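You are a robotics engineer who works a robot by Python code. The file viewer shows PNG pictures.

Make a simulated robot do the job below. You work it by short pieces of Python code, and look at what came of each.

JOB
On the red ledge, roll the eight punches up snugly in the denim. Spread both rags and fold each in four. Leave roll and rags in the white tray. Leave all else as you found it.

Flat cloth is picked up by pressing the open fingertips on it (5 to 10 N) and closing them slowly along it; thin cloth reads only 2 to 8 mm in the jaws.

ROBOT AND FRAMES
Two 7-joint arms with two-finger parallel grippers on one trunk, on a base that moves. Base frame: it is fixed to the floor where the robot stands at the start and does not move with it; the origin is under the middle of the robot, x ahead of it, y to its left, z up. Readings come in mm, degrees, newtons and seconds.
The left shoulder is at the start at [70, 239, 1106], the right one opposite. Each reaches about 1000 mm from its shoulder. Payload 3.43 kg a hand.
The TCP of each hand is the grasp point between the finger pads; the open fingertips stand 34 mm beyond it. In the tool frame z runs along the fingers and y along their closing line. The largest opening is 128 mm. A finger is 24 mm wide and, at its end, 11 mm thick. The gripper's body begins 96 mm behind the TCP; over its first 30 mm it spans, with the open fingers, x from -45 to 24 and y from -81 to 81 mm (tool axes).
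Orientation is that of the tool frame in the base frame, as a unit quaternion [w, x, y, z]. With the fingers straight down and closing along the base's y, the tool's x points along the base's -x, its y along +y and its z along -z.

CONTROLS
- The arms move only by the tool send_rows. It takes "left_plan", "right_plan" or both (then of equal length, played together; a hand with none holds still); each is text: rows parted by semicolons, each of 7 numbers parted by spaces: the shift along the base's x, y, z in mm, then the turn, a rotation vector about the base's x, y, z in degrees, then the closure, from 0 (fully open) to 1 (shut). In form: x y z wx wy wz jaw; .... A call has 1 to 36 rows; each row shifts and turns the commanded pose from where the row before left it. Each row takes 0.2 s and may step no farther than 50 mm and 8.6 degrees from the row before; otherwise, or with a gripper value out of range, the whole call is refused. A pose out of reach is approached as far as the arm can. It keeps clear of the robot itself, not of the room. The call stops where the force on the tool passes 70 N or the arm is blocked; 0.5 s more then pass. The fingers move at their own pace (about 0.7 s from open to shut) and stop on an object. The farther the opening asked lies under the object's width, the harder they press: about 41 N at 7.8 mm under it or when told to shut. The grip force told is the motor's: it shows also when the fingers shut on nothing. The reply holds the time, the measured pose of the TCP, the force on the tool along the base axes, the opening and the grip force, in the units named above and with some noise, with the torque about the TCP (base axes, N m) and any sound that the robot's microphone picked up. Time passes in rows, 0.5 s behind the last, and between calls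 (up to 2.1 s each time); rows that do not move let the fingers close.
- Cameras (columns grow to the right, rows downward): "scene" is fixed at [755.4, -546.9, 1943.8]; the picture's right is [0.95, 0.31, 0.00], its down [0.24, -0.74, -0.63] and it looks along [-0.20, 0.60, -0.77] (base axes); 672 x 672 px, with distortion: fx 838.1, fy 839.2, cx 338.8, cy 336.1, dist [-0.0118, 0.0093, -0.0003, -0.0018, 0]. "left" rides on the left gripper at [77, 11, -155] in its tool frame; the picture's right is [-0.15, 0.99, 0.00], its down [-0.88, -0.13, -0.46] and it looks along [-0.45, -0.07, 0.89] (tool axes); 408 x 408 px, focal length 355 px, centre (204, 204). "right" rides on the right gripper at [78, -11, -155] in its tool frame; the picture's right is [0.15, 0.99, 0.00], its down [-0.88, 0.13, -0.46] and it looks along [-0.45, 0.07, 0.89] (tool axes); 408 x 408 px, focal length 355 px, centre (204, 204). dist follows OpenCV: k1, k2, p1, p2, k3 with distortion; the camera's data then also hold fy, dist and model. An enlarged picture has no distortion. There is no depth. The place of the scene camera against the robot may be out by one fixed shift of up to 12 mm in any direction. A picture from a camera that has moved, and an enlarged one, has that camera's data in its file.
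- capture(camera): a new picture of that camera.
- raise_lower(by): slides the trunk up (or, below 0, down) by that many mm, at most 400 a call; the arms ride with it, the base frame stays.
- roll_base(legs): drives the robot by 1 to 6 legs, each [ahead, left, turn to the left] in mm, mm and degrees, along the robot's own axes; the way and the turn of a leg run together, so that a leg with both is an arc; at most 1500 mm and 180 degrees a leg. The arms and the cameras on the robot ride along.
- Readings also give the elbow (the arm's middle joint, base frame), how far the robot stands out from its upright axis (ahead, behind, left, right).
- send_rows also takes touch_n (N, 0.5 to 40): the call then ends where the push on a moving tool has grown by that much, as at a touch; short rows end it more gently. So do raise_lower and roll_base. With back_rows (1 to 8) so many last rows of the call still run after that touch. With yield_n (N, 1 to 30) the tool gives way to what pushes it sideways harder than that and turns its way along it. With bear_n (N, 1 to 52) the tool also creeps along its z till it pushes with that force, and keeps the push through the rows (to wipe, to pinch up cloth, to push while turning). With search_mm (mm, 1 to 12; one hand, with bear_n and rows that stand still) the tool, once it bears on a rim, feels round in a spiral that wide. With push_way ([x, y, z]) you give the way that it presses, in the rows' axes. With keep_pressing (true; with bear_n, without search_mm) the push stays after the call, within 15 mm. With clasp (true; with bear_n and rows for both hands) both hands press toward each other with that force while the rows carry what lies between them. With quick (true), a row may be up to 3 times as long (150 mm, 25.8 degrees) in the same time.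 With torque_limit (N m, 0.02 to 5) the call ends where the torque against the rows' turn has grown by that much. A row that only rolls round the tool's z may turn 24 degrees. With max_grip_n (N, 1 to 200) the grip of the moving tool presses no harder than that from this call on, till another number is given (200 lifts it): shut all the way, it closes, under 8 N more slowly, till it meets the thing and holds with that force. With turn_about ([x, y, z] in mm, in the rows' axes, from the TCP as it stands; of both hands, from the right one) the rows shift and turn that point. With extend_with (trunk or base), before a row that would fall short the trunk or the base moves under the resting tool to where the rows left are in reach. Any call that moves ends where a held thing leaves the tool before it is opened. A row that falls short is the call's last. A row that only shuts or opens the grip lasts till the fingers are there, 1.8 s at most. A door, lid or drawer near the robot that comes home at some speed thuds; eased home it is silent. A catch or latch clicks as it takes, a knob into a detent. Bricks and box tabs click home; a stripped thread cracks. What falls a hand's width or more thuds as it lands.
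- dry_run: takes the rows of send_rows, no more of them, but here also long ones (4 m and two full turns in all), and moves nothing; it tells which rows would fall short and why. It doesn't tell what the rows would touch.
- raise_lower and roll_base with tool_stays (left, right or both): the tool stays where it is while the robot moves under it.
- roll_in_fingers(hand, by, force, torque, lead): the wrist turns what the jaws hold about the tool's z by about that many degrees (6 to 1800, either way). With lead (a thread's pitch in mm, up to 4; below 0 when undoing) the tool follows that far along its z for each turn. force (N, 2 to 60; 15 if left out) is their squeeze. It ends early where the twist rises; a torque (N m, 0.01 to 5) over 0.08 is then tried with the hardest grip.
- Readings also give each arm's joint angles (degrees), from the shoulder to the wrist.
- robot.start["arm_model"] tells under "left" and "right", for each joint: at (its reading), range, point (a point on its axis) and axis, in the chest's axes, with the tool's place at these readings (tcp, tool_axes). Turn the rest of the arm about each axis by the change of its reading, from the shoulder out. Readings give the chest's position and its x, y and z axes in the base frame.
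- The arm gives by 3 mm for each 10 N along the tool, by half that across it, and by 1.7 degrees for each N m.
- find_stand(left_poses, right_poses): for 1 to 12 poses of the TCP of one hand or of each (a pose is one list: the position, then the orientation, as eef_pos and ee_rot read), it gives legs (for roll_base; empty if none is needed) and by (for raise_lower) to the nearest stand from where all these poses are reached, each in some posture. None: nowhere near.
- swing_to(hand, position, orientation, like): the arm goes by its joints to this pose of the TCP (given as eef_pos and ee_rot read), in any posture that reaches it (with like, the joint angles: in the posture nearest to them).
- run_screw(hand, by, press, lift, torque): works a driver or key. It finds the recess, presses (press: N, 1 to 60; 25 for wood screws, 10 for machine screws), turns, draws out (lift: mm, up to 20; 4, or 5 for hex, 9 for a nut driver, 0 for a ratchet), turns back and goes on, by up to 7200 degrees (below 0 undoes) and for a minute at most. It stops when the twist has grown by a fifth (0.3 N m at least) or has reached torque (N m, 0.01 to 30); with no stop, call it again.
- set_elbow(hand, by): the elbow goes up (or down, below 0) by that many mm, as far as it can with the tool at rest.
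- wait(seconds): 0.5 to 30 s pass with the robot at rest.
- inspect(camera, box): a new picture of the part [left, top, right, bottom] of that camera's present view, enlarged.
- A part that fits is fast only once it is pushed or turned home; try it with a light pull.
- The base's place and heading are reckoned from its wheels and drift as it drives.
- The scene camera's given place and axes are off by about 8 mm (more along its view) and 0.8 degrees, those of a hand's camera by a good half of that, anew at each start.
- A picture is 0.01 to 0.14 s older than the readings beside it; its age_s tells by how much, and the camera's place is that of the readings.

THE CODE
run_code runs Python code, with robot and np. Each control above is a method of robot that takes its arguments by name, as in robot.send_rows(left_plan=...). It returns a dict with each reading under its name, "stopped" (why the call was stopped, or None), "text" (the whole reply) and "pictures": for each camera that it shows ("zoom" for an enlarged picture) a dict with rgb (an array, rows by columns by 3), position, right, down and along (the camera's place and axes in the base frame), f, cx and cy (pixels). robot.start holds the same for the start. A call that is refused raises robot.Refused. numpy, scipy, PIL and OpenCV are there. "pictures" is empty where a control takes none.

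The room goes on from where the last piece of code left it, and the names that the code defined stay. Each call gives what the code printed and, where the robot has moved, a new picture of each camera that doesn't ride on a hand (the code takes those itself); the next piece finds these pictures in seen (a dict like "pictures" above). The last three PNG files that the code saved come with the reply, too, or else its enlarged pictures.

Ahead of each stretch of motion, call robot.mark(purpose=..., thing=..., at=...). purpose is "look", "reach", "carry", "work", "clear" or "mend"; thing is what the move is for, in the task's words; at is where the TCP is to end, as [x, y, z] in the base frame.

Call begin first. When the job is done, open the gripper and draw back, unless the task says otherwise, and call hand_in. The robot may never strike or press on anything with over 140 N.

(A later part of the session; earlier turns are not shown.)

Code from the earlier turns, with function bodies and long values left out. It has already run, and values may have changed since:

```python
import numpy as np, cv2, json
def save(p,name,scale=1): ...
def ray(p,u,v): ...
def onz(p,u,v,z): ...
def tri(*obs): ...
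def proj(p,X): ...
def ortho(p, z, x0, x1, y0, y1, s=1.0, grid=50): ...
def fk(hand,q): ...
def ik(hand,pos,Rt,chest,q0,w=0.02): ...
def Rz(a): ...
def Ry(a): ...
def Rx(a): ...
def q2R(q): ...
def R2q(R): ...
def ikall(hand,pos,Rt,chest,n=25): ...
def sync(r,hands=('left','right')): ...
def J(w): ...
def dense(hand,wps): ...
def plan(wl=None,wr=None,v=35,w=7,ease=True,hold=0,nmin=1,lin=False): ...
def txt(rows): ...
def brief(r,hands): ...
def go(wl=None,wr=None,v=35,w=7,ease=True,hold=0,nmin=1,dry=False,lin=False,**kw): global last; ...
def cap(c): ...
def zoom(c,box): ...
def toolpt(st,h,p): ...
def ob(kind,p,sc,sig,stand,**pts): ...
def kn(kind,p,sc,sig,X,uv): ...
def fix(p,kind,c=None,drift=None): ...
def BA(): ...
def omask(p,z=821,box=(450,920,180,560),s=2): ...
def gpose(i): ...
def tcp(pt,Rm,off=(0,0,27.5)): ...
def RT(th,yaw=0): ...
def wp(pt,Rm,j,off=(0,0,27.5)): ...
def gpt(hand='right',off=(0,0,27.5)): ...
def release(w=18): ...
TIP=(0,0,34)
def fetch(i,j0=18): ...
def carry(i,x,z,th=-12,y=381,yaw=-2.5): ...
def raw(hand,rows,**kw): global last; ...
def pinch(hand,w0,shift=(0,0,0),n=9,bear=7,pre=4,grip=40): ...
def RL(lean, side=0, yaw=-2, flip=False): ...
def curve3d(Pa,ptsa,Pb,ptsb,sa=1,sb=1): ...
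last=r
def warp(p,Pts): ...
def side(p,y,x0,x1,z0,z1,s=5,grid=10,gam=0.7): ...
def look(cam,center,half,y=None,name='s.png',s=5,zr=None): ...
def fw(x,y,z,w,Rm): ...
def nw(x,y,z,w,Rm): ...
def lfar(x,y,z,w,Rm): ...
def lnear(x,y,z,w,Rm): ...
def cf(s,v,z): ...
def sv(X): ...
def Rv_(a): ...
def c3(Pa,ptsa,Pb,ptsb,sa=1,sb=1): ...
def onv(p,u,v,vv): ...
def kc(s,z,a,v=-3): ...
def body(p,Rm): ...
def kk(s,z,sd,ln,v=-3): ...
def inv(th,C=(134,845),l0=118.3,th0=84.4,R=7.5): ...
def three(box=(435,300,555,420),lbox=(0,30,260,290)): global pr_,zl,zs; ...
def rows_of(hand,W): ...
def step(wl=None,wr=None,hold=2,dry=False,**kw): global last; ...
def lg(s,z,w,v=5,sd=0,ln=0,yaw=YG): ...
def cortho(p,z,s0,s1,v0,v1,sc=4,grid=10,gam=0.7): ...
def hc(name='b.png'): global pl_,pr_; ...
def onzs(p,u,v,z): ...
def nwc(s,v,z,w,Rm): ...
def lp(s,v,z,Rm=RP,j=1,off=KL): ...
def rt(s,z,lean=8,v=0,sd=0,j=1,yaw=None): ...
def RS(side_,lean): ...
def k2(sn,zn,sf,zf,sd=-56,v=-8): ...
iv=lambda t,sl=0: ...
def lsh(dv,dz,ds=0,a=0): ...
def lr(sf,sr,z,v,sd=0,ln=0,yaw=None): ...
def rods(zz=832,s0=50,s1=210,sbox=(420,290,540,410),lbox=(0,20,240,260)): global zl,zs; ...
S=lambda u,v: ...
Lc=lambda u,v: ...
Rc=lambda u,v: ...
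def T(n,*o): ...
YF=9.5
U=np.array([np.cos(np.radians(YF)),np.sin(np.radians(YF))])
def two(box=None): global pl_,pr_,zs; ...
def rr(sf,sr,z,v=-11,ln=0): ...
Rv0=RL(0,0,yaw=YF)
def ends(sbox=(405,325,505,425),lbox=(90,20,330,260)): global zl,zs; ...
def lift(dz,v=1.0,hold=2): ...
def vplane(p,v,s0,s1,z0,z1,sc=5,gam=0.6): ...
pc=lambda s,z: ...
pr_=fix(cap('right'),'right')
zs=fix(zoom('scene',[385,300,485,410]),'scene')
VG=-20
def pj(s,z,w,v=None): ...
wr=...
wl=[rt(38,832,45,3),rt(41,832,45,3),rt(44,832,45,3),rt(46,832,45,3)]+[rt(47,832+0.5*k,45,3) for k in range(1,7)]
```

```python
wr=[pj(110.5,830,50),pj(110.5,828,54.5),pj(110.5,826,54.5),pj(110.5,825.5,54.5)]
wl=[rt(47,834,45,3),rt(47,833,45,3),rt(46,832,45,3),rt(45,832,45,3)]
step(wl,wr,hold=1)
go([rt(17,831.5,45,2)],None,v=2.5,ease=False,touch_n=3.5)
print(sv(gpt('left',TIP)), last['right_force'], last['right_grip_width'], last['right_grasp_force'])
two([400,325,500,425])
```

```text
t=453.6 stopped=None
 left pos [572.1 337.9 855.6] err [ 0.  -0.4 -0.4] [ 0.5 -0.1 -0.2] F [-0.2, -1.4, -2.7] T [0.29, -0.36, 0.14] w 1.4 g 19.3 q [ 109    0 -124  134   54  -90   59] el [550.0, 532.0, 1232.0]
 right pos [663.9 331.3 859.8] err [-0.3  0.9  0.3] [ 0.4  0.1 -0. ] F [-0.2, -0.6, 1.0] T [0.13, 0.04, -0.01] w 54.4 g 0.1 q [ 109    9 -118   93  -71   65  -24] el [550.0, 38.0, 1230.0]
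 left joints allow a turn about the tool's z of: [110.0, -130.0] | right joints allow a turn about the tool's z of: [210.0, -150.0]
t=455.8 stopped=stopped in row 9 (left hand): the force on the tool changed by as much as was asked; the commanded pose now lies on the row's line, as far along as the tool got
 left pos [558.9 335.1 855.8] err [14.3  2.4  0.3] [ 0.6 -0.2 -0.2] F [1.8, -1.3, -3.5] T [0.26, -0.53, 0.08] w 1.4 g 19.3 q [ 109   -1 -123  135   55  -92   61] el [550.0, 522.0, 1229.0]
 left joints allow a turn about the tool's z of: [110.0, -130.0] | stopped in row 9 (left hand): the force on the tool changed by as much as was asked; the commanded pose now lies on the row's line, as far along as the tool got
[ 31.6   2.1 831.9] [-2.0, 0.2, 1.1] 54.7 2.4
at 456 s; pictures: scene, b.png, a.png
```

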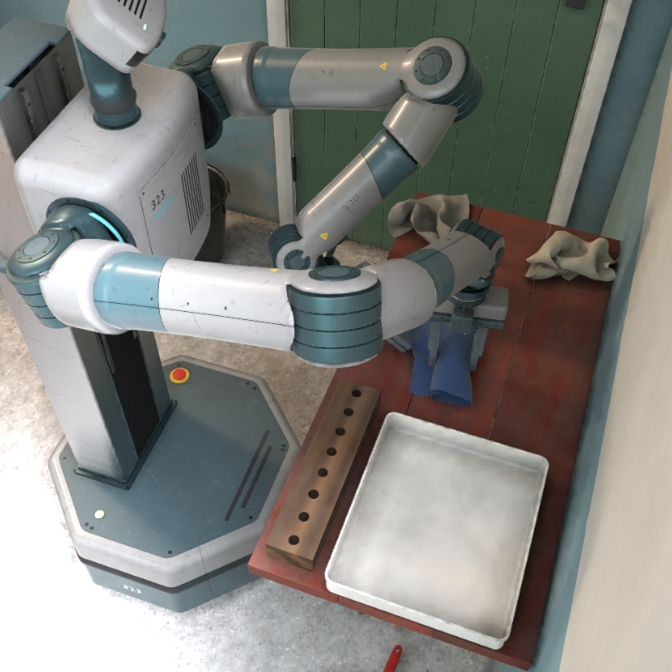

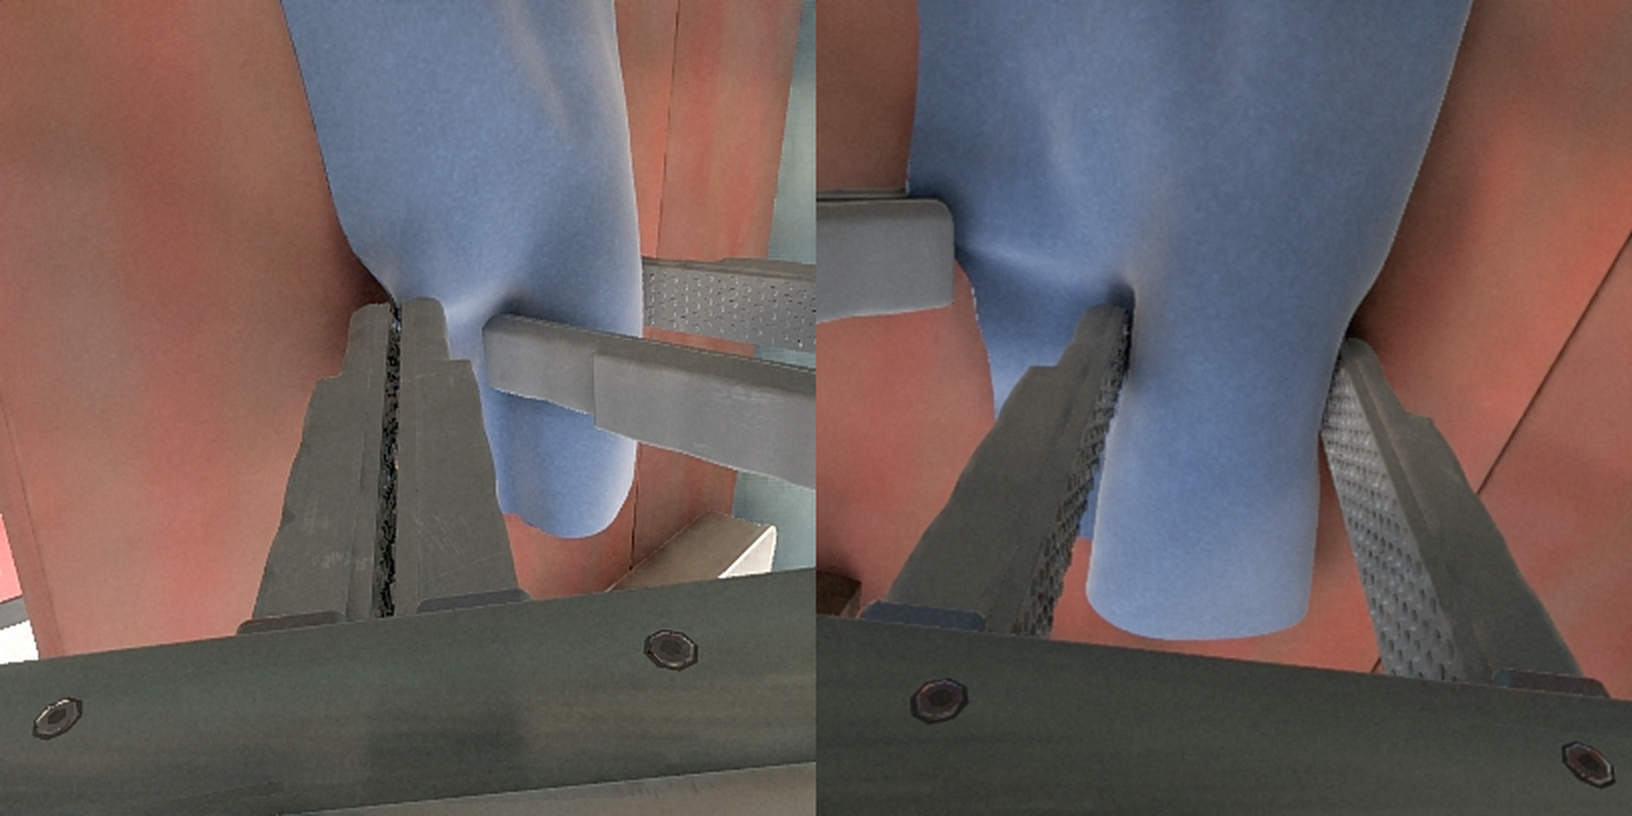

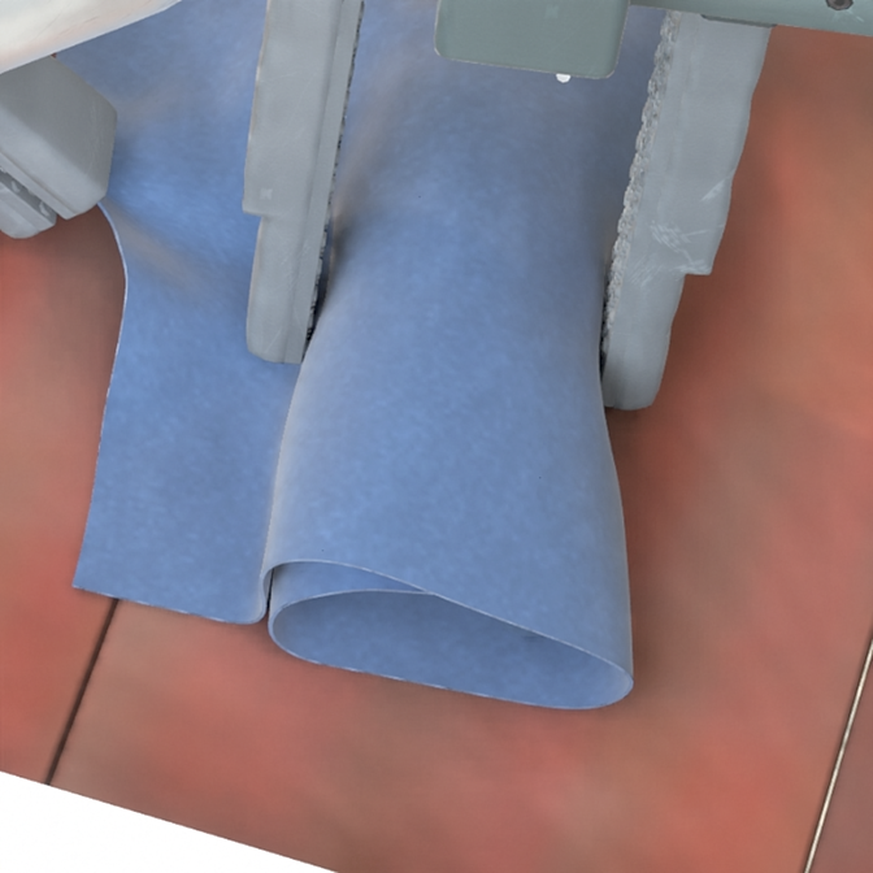

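```python
wr=[pj(110,826.5,54.5,-20),pj(110,827,57.6,-16),pj(110,827,57.6,-10),pj(110,827,57.6,-5),pj(110,827,54.5,-4),pj(110,827,54.5,-4)]
wl=[rt(34,832,45,2),rt(35,832,45,3),rt(35,832,45,4),rt(35,832,45,4),rt(35,832,45,4),rt(35,832,45,4)]
step(wl,wr,hold=1); VG=-4
go([rt(10,831.5,45,4)],None,v=2.5,ease=False,touch_n=3.8)
print(sv(gpt('left',TIP)), last['right_force'], last['right_grip_width'], last['right_grasp_force'])
two([400,325,500,425])
```

```text
t=457.4 stopped=None
 left pos [561.4 337.6 856.2] err [-0.7 -0.   0.2] [-0.1  0.2  0.3] F [-0.5, -1.2, -3.1] T [0.29, -0.49, 0.17] w 1.4 g 20.0 q [ 109    0 -123  135   55  -92   60] el [550.0, 529.0, 1229.0]
 right pos [660.2 346.2 861.9] err [-0.9  0.1  0.9] [0.5 0.4 0.2] F [1.4, -2.1, 1.1] T [0.19, 0.0, -0.02] w 54.1 g 1.1 q [ 109    8 -118   92  -70   65  -24] el [551.0, 50.0, 1229.0]
 left joints allow a turn about the tool's z of: [110.0, -130.0] | right joints allow a turn about the tool's z of: [220.0, -150.0]
t=459.1 stopped=stopped in row 6 (left hand): the force on the tool changed by as much as was asked; the commanded pose now lies on the row's line, as far along as the tool got
 left pos [555.4 336.5 856.3] err [18.   3.   0.8] [-0.1  0.2  0.3] F [1.2, -0.6, -3.1] T [0.29, -0.52, 0.11] w 1.4 g 20.0 q [ 109   -1 -122  136   55  -93   61] el [551.0, 525.0, 1227.0]
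 left joints allow a turn about the tool's z of: [110.0, -130.0] | stopped in row 6 (left hand): the force on the tool changed by as much as was asked; the commanded pose now lies on the row's line, as far along as the tool got
[ 28.2   4.1 832.2] [0.0, -1.2, 0.9] 54.4 1.8
at 459 s; pictures: scene, b.png, a.png
```

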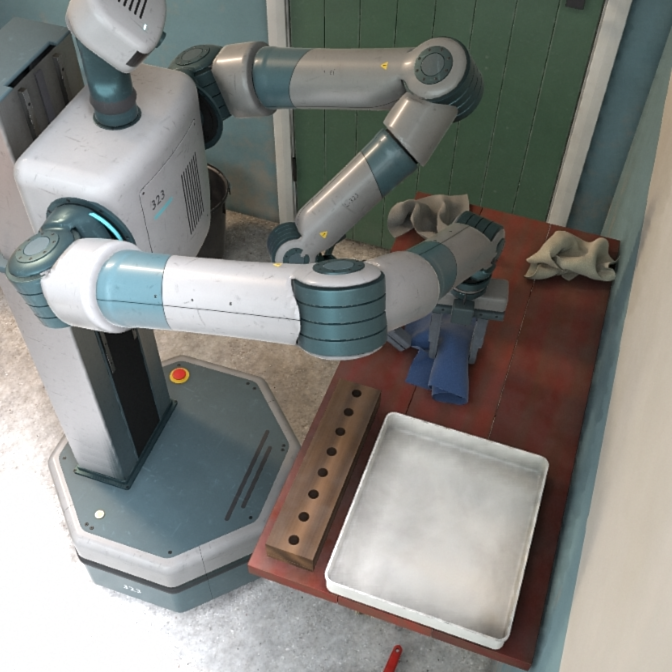

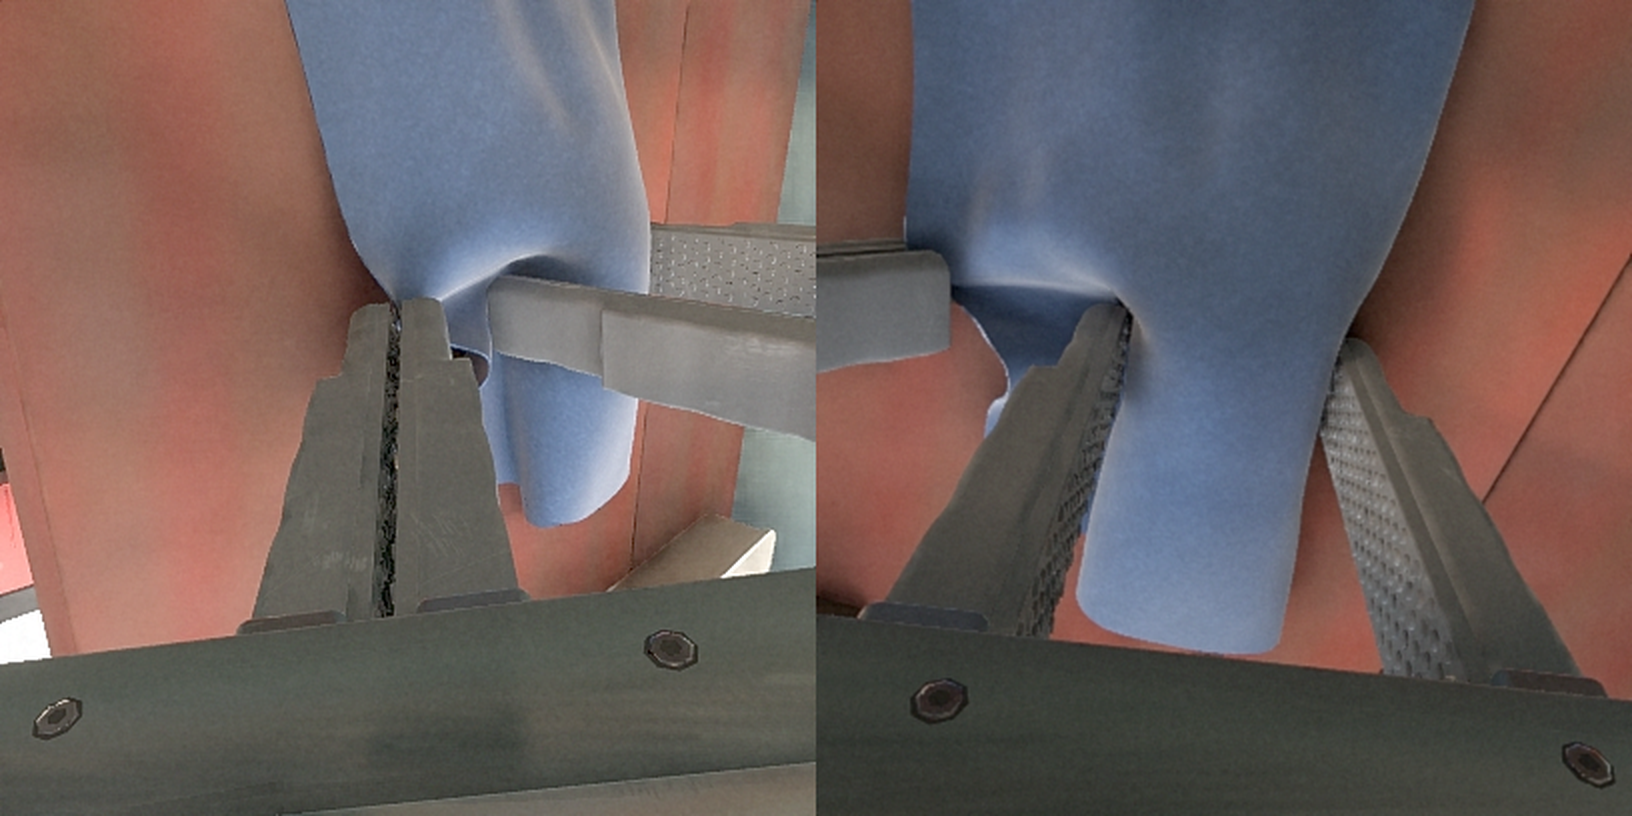

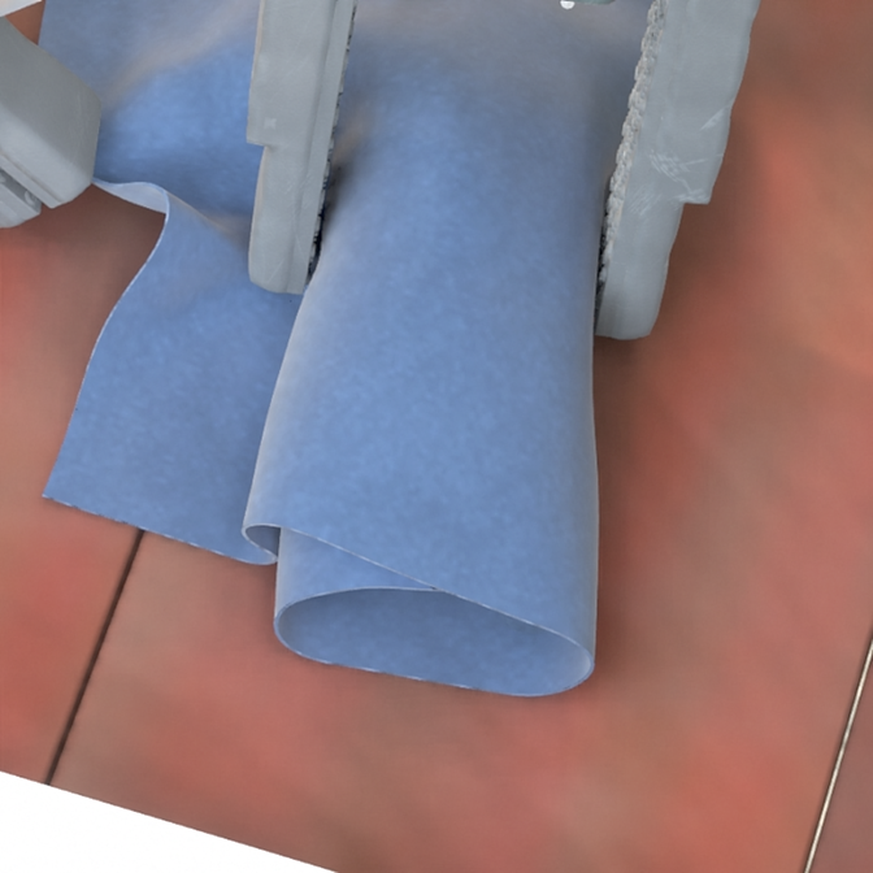

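```python
robot.mark(purpose='mend',thing='denim roll',at=[float(x) for x in cf(107,-6,884)])
wr=[pj(110,827.5,54.5,-11),pj(110,827.5,54.5,-19),pj(108,828,61,-20),pj(106,838,66,-20),pj(106,853,68,-15),pj(106,853,68,-6)]
wl=[rt(32,832,45,4),rt(33,832,45,3),rt(33,832,45,3),rt(32,832,45,3),rt(31,832,45,3),rt(30.5,832,45,3)]
go(wl,wr,v=[4,4,1.5,6,7,6],w=5,hold=2)
print(last['left_mean force'])
two([400,325,500,425])
save(np.hstack([cortho(zs,830,0,170,-120,120,4),cortho(pr_,830,0,170,-120,120,4)]),'c.png',1)
```

```text
t=462.1 stopped=None
 left pos [556.8 336.1 855.5] err [-1.   0.2 -0.5] [ 0.  -0.1 -0.2] F [-0.5, -1.0, -2.8] T [0.23, -0.4, 0.13] w 1.4 g 19.3 q [ 109   -1 -123  136   54  -93   61] el [551.0, 525.0, 1227.0]
 right pos [655.6 344.1 888.3] err [-1.9  0.6  1.3] [0.1 0.5 0.2] F [0.3, -0.8, 0.8] T [0.16, 0.06, -0.01] w 68.3 g 0.1 q [ 111    8 -116   93  -69   68  -24] el [546.0, 45.0, 1244.0]
 left joints allow a turn about the tool's z of: [110.0, -130.0] | right joints allow a turn about the tool's z of: [220.0, -150.0]
[-0.57, -1.03, -2.79]
at 464 s; pictures: scene, b.png, a.png, c.png
```

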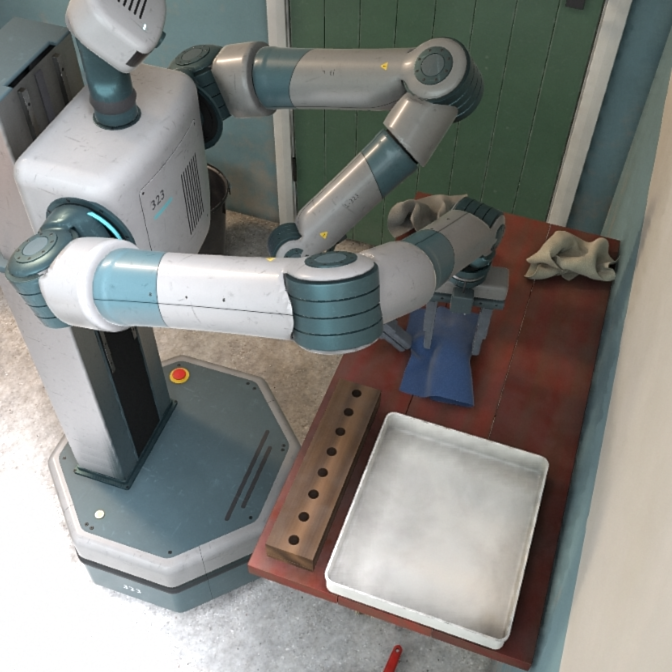

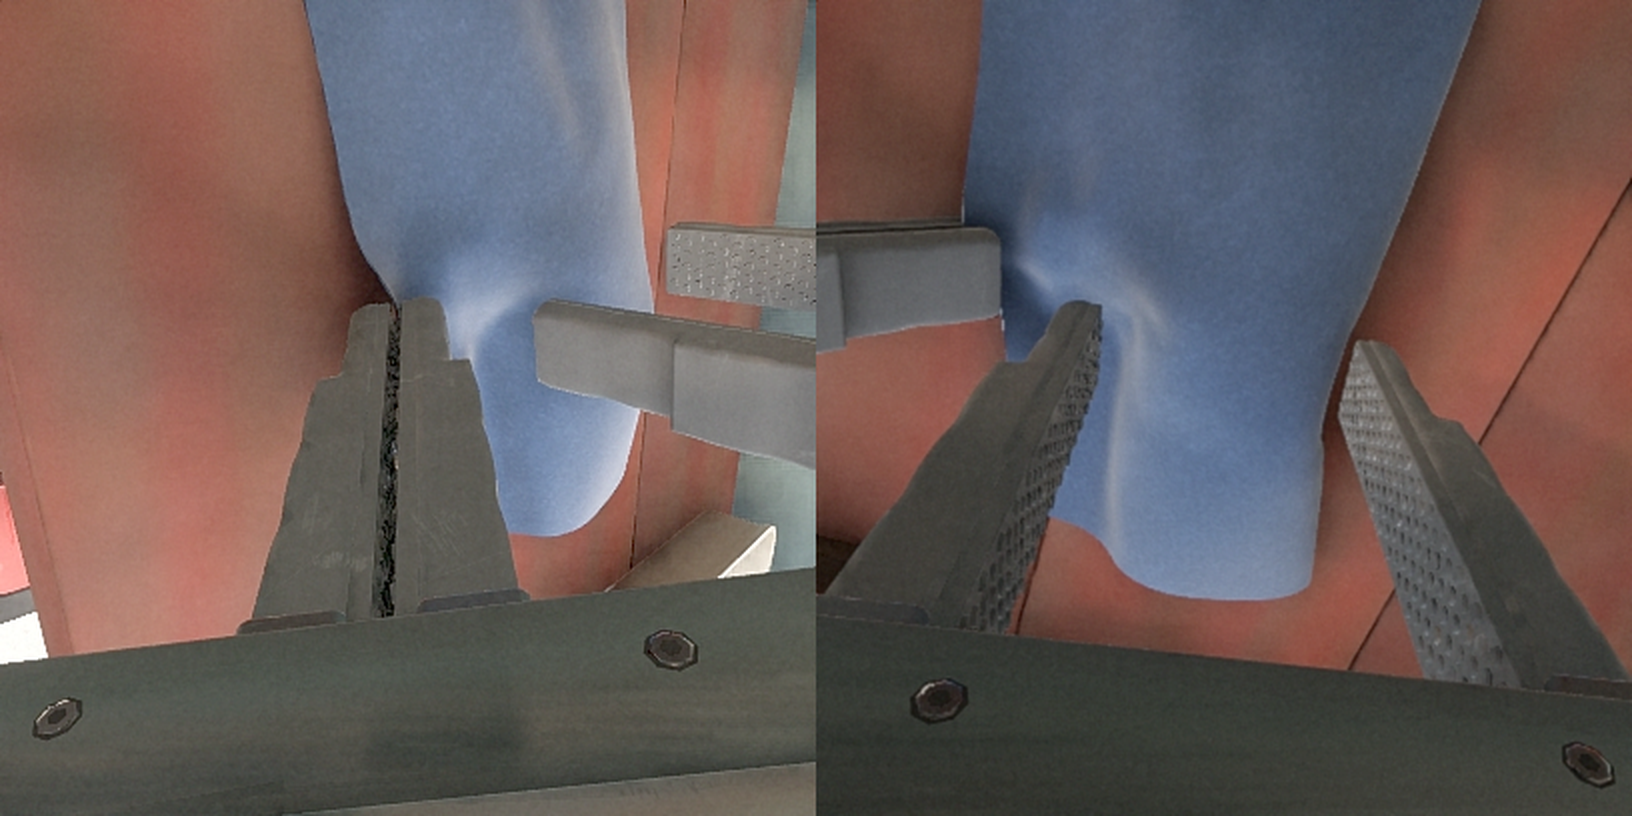

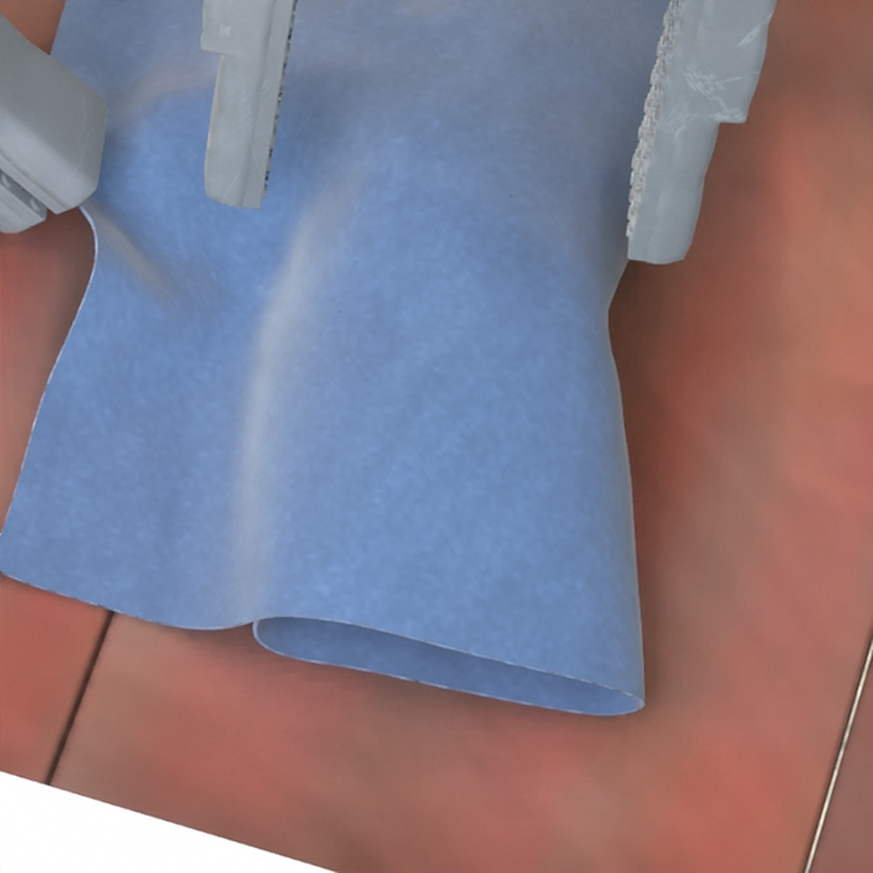

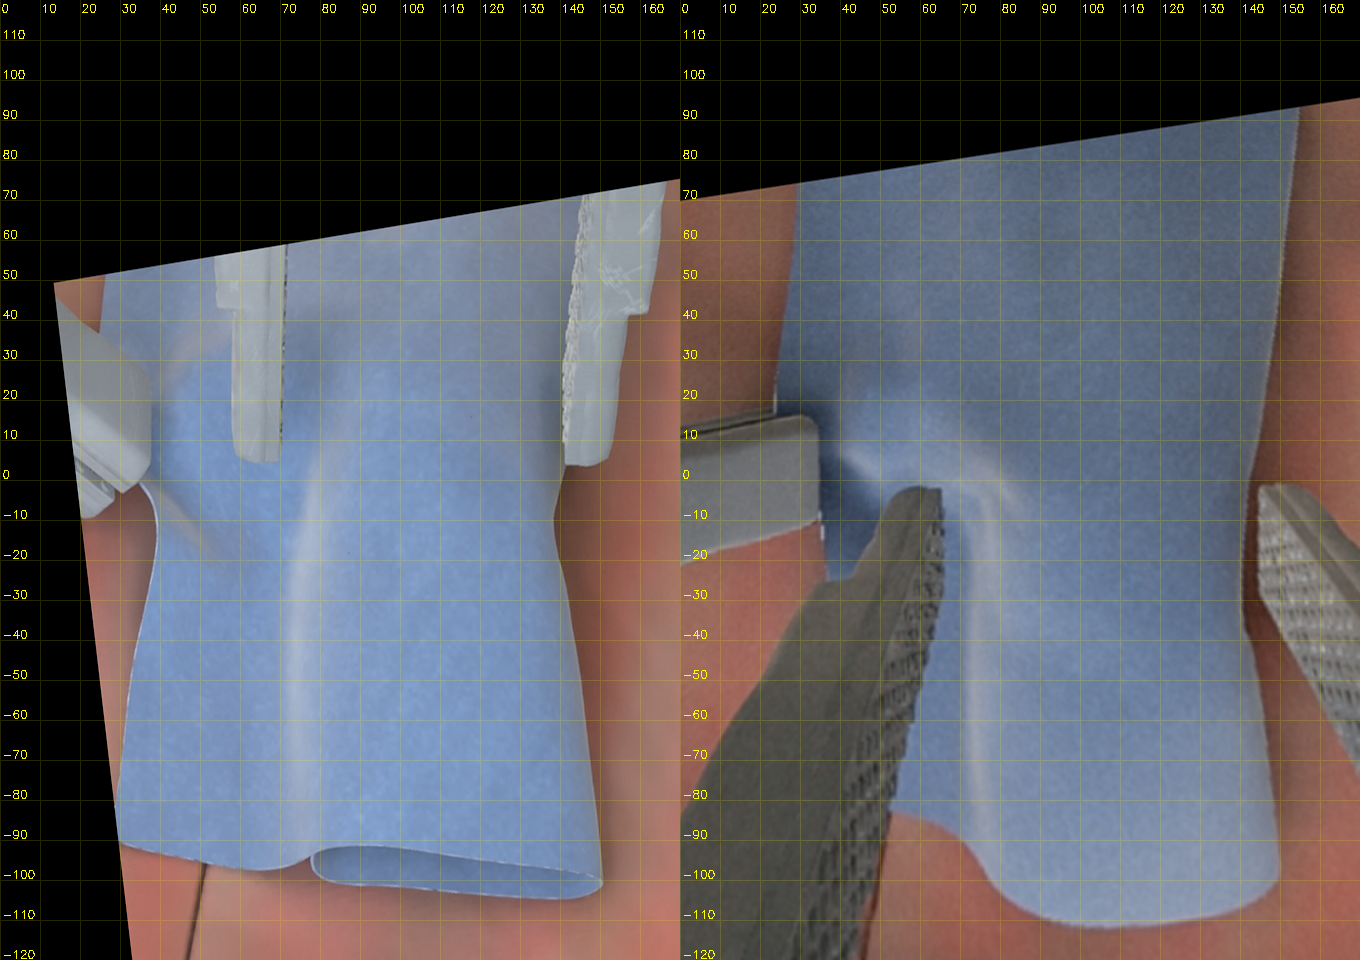

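```python
robot.mark(purpose='work',thing='denim roll',at=[float(x) for x in cf(-4,3,856)])
go([rt(19.5,832,45,4)],None,v=2.5,ease=False,hold=2)
print(last['left_mean force'])
two([400,325,500,425])
save(np.hstack([cortho(zs,830,0,170,-120,120,4),cortho(pr_,830,0,170,-120,120,4)]),'c.png',1)
```

```text
t=465.9 stopped=None
 left pos [545.8 335.2 856.2] err [-1.   0.1  0.2] [ 0.  -0.1 -0.2] F [-0.1, -1.3, -2.8] T [0.3, -0.35, 0.17] w 1.4 g 19.7 q [ 108   -2 -122  137   55  -94   63] el [551.0, 518.0, 1225.0]
 left joints allow a turn about the tool's z of: [110.0, -120.0]
[-0.18, -1.09, -2.76]
at 466 s; pictures: scene, b.png, a.png, c.png
```

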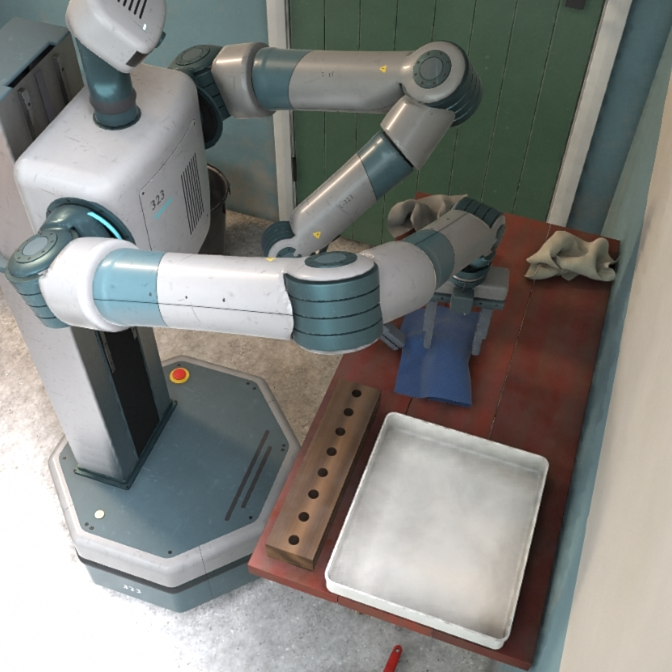

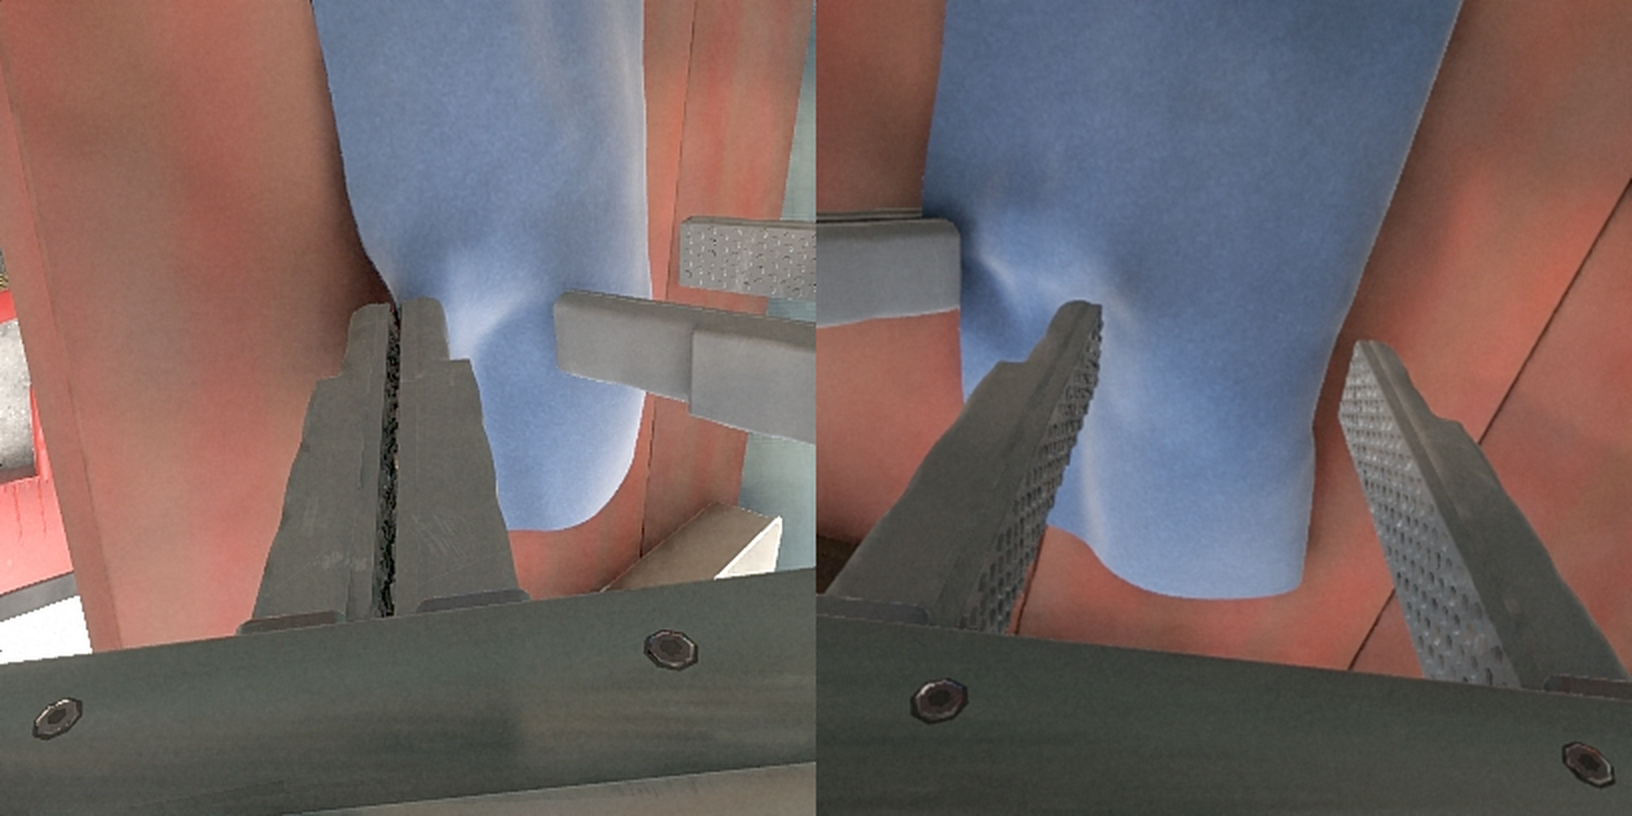

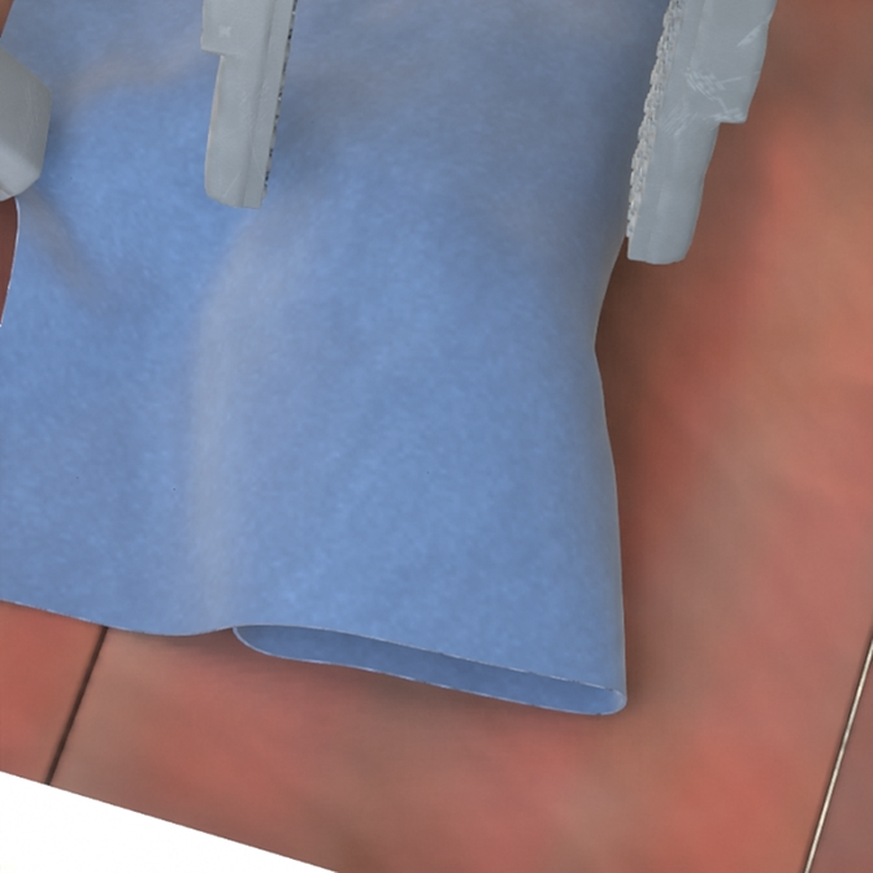

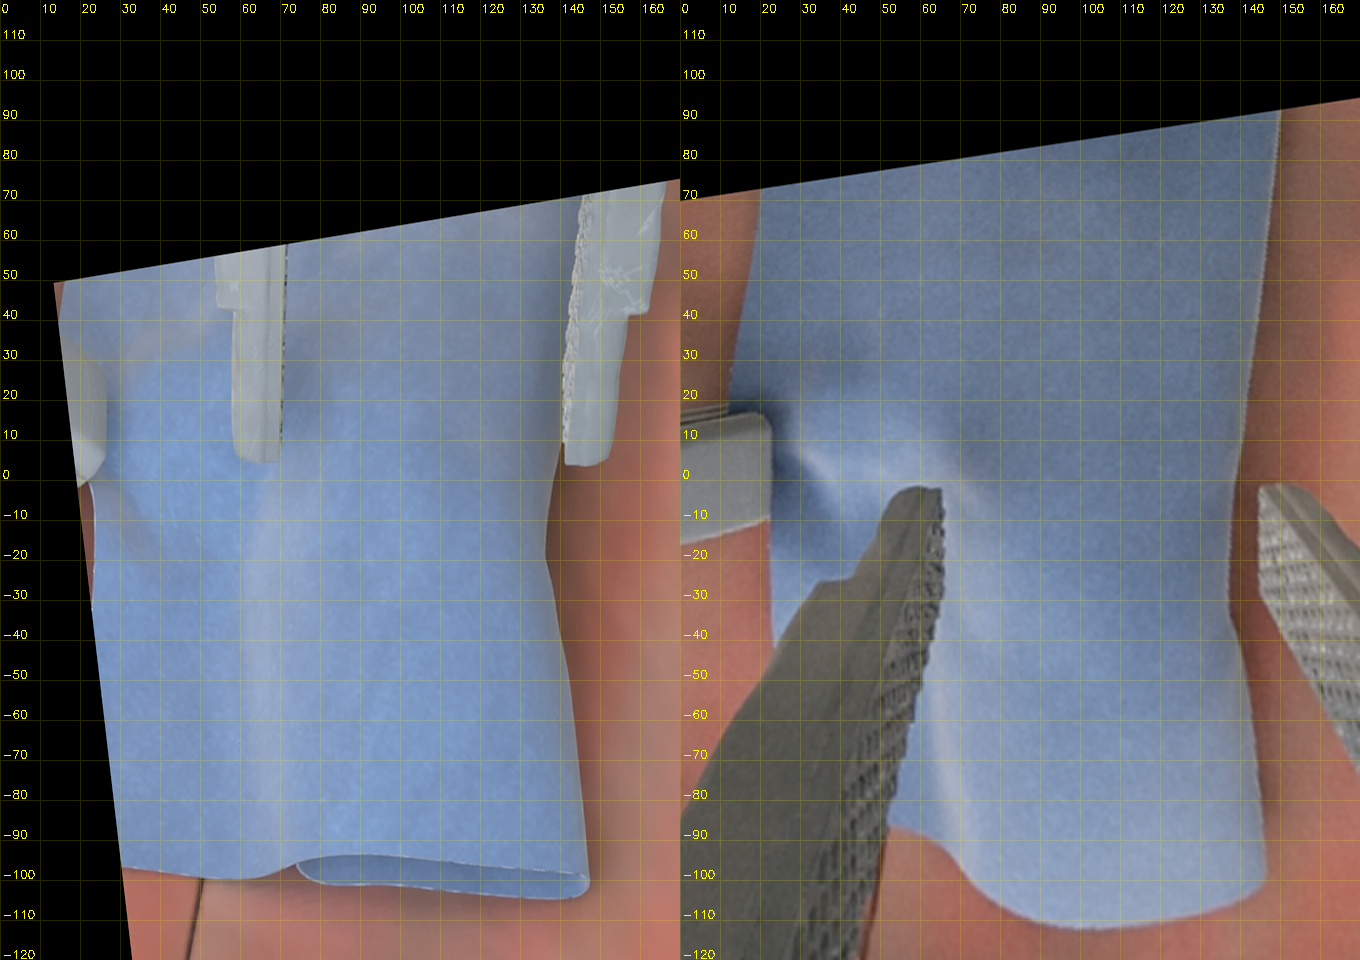

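```python
VG=-5
wr=[rr(62,143,842,VG),rr(62,143,826,VG),rr(68,141,826,VG),rr(73.5,139.5,825,VG)]
wl=[rt(21,832,45,4),rt(26,832,45,4),rt(27,832,45,4),rt(27,832,45,4)]
go(wl,wr,v=[6,4,1.6,1.5],w=5,hold=2)
two([400,325,500,425])
print(last['right_mean force'],last['left_mean force'])
```

```text
t=474.1 stopped=None
 left pos [553.1 335.9 856.2] err [-1.1 -0.4  0.2] [ 0.  -0.1 -0.2] F [-0.4, -0.9, -2.9] T [0.25, -0.47, 0.08] w 1.4 g 19.8 q [ 108   -1 -122  136   55  -93   62] el [551.0, 523.0, 1226.0]
 right pos [656.1 344.9 860.3] err [-1.7  0.4  1.3] [0.3 0.8 0.2] F [-0.7, -0.4, 0.6] T [0.08, -0.02, 0.01] w 64.3 g 0.1 q [ 108    8 -117   93  -71   66  -23] el [552.0, 48.0, 1226.0]
 left joints allow a turn about the tool's z of: [110.0, -130.0] | right joints allow a turn about the tool's z of: [220.0, -150.0]
[-0.63, -0.58, 0.66] [-0.45, -0.85, -2.92]
at 474 s; pictures: scene, b.png, a.png
```

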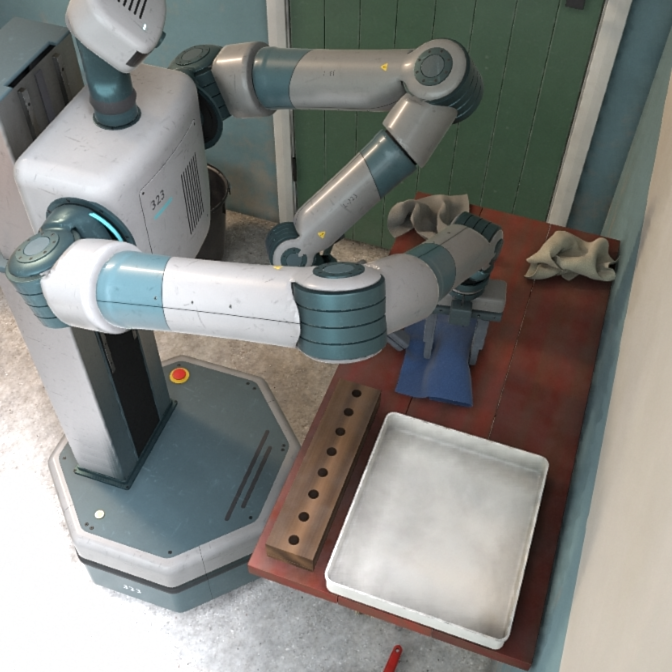

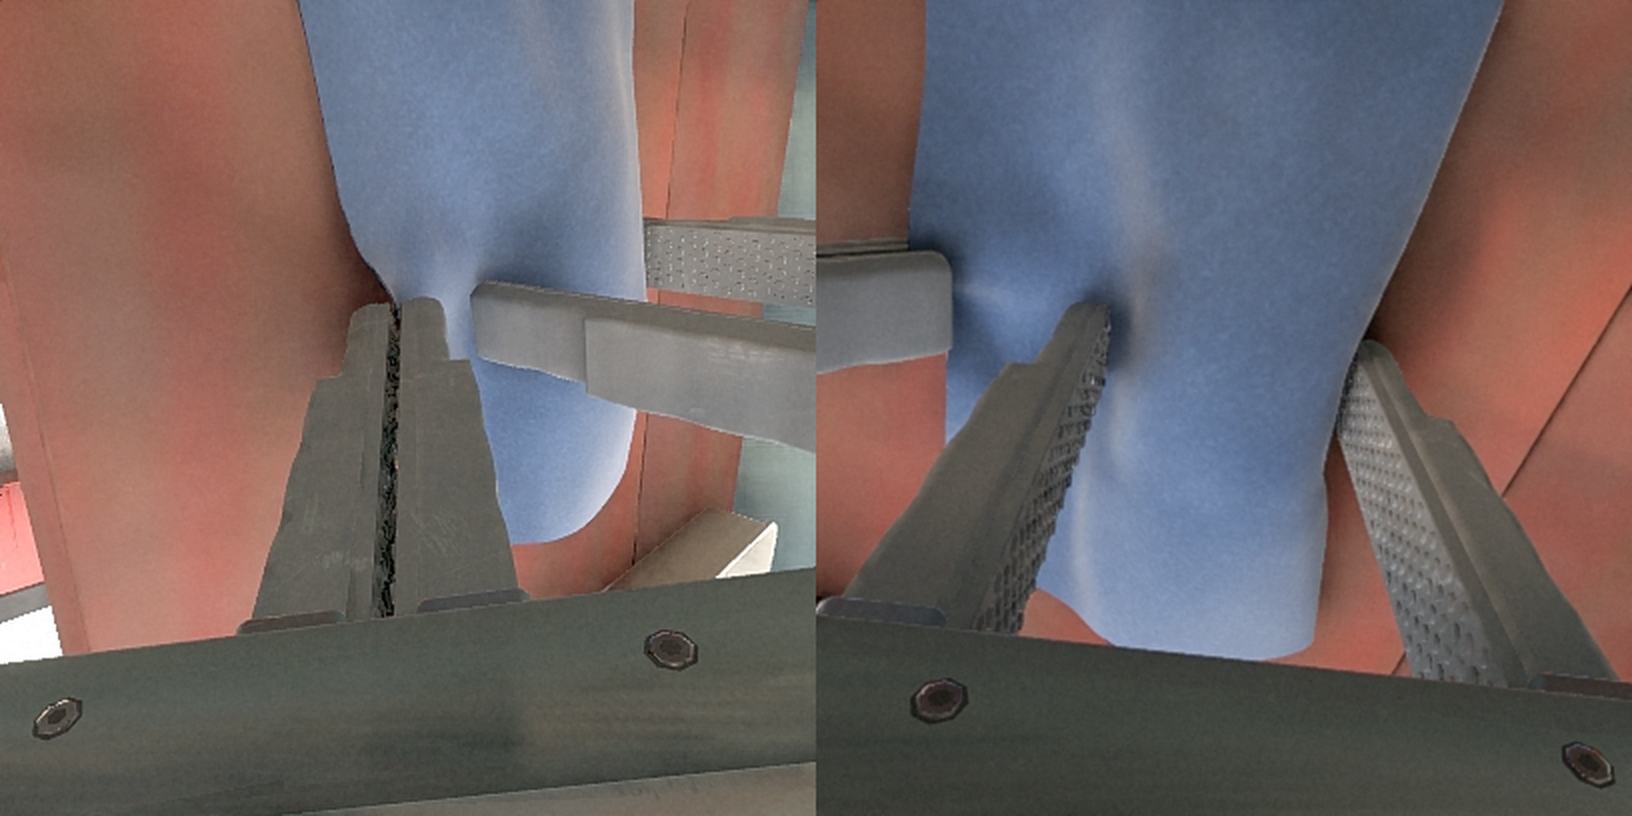

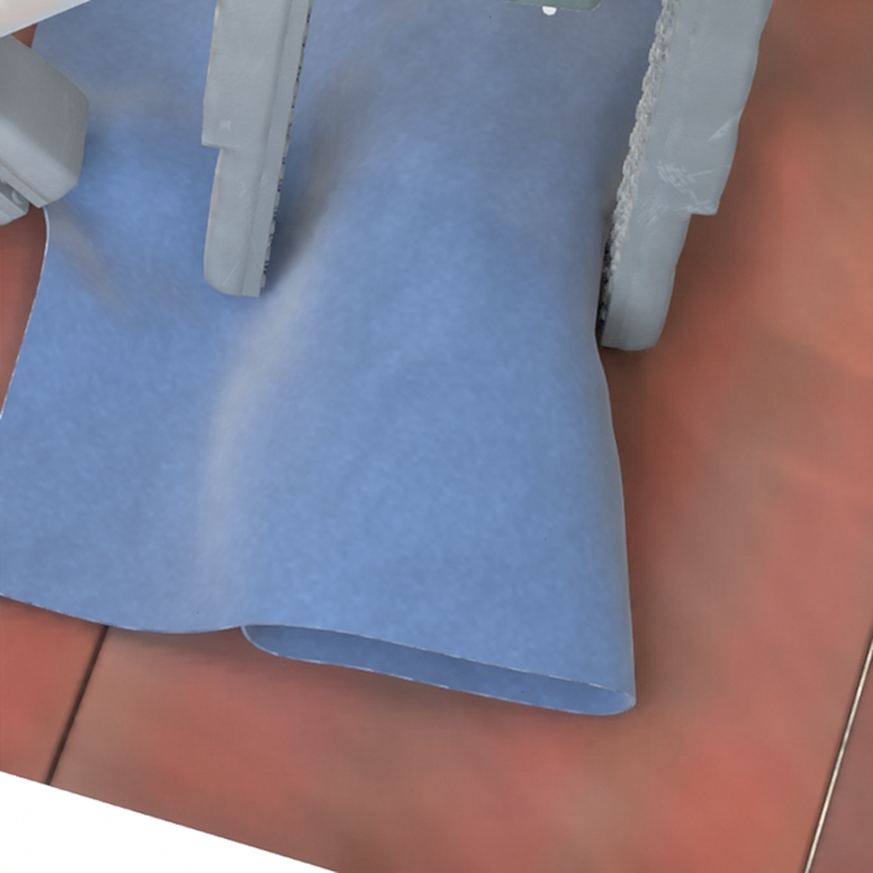

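```python
wr=[rr(77,139.5,824.5,VG),rr(81.5,139,824,VG)]
wl=[rt(24.5,832,45,4),rt(24,832,45,4)]
go(wl,wr,v=[1.0,1.0],w=5,hold=2)
two([400,325,500,425])
print(last['right_mean force'],last['left_mean force'])
```

```text
t=481.4 stopped=None
 left pos [550.7 336.2 855.5] err [-0.5  0.4 -0.5] [ 0.  -0.1 -0.2] F [1.2, -0.9, -3.0] T [0.21, -0.45, 0.11] w 1.4 g 19.4 q [ 108   -1 -122  136   55  -94   62] el [551.0, 522.0, 1224.0]
 right pos [658.8 345.2 859.2] err [-2.7  0.   1.2] [0.4 0.7 0.2] F [-2.0, -0.4, 0.8] T [0.07, 0.05, 0.0] w 57.8 g 1.4 q [ 108    8 -117   92  -71   66  -24] el [553.0, 48.0, 1224.0]
 left joints allow a turn about the tool's z of: [110.0, -130.0] | right joints allow a turn about the tool's z of: [220.0, -150.0]
[-2.15, -0.4, 0.91] [1.09, -0.91, -2.97]
at 481 s; pictures: scene, b.png, a.png
```

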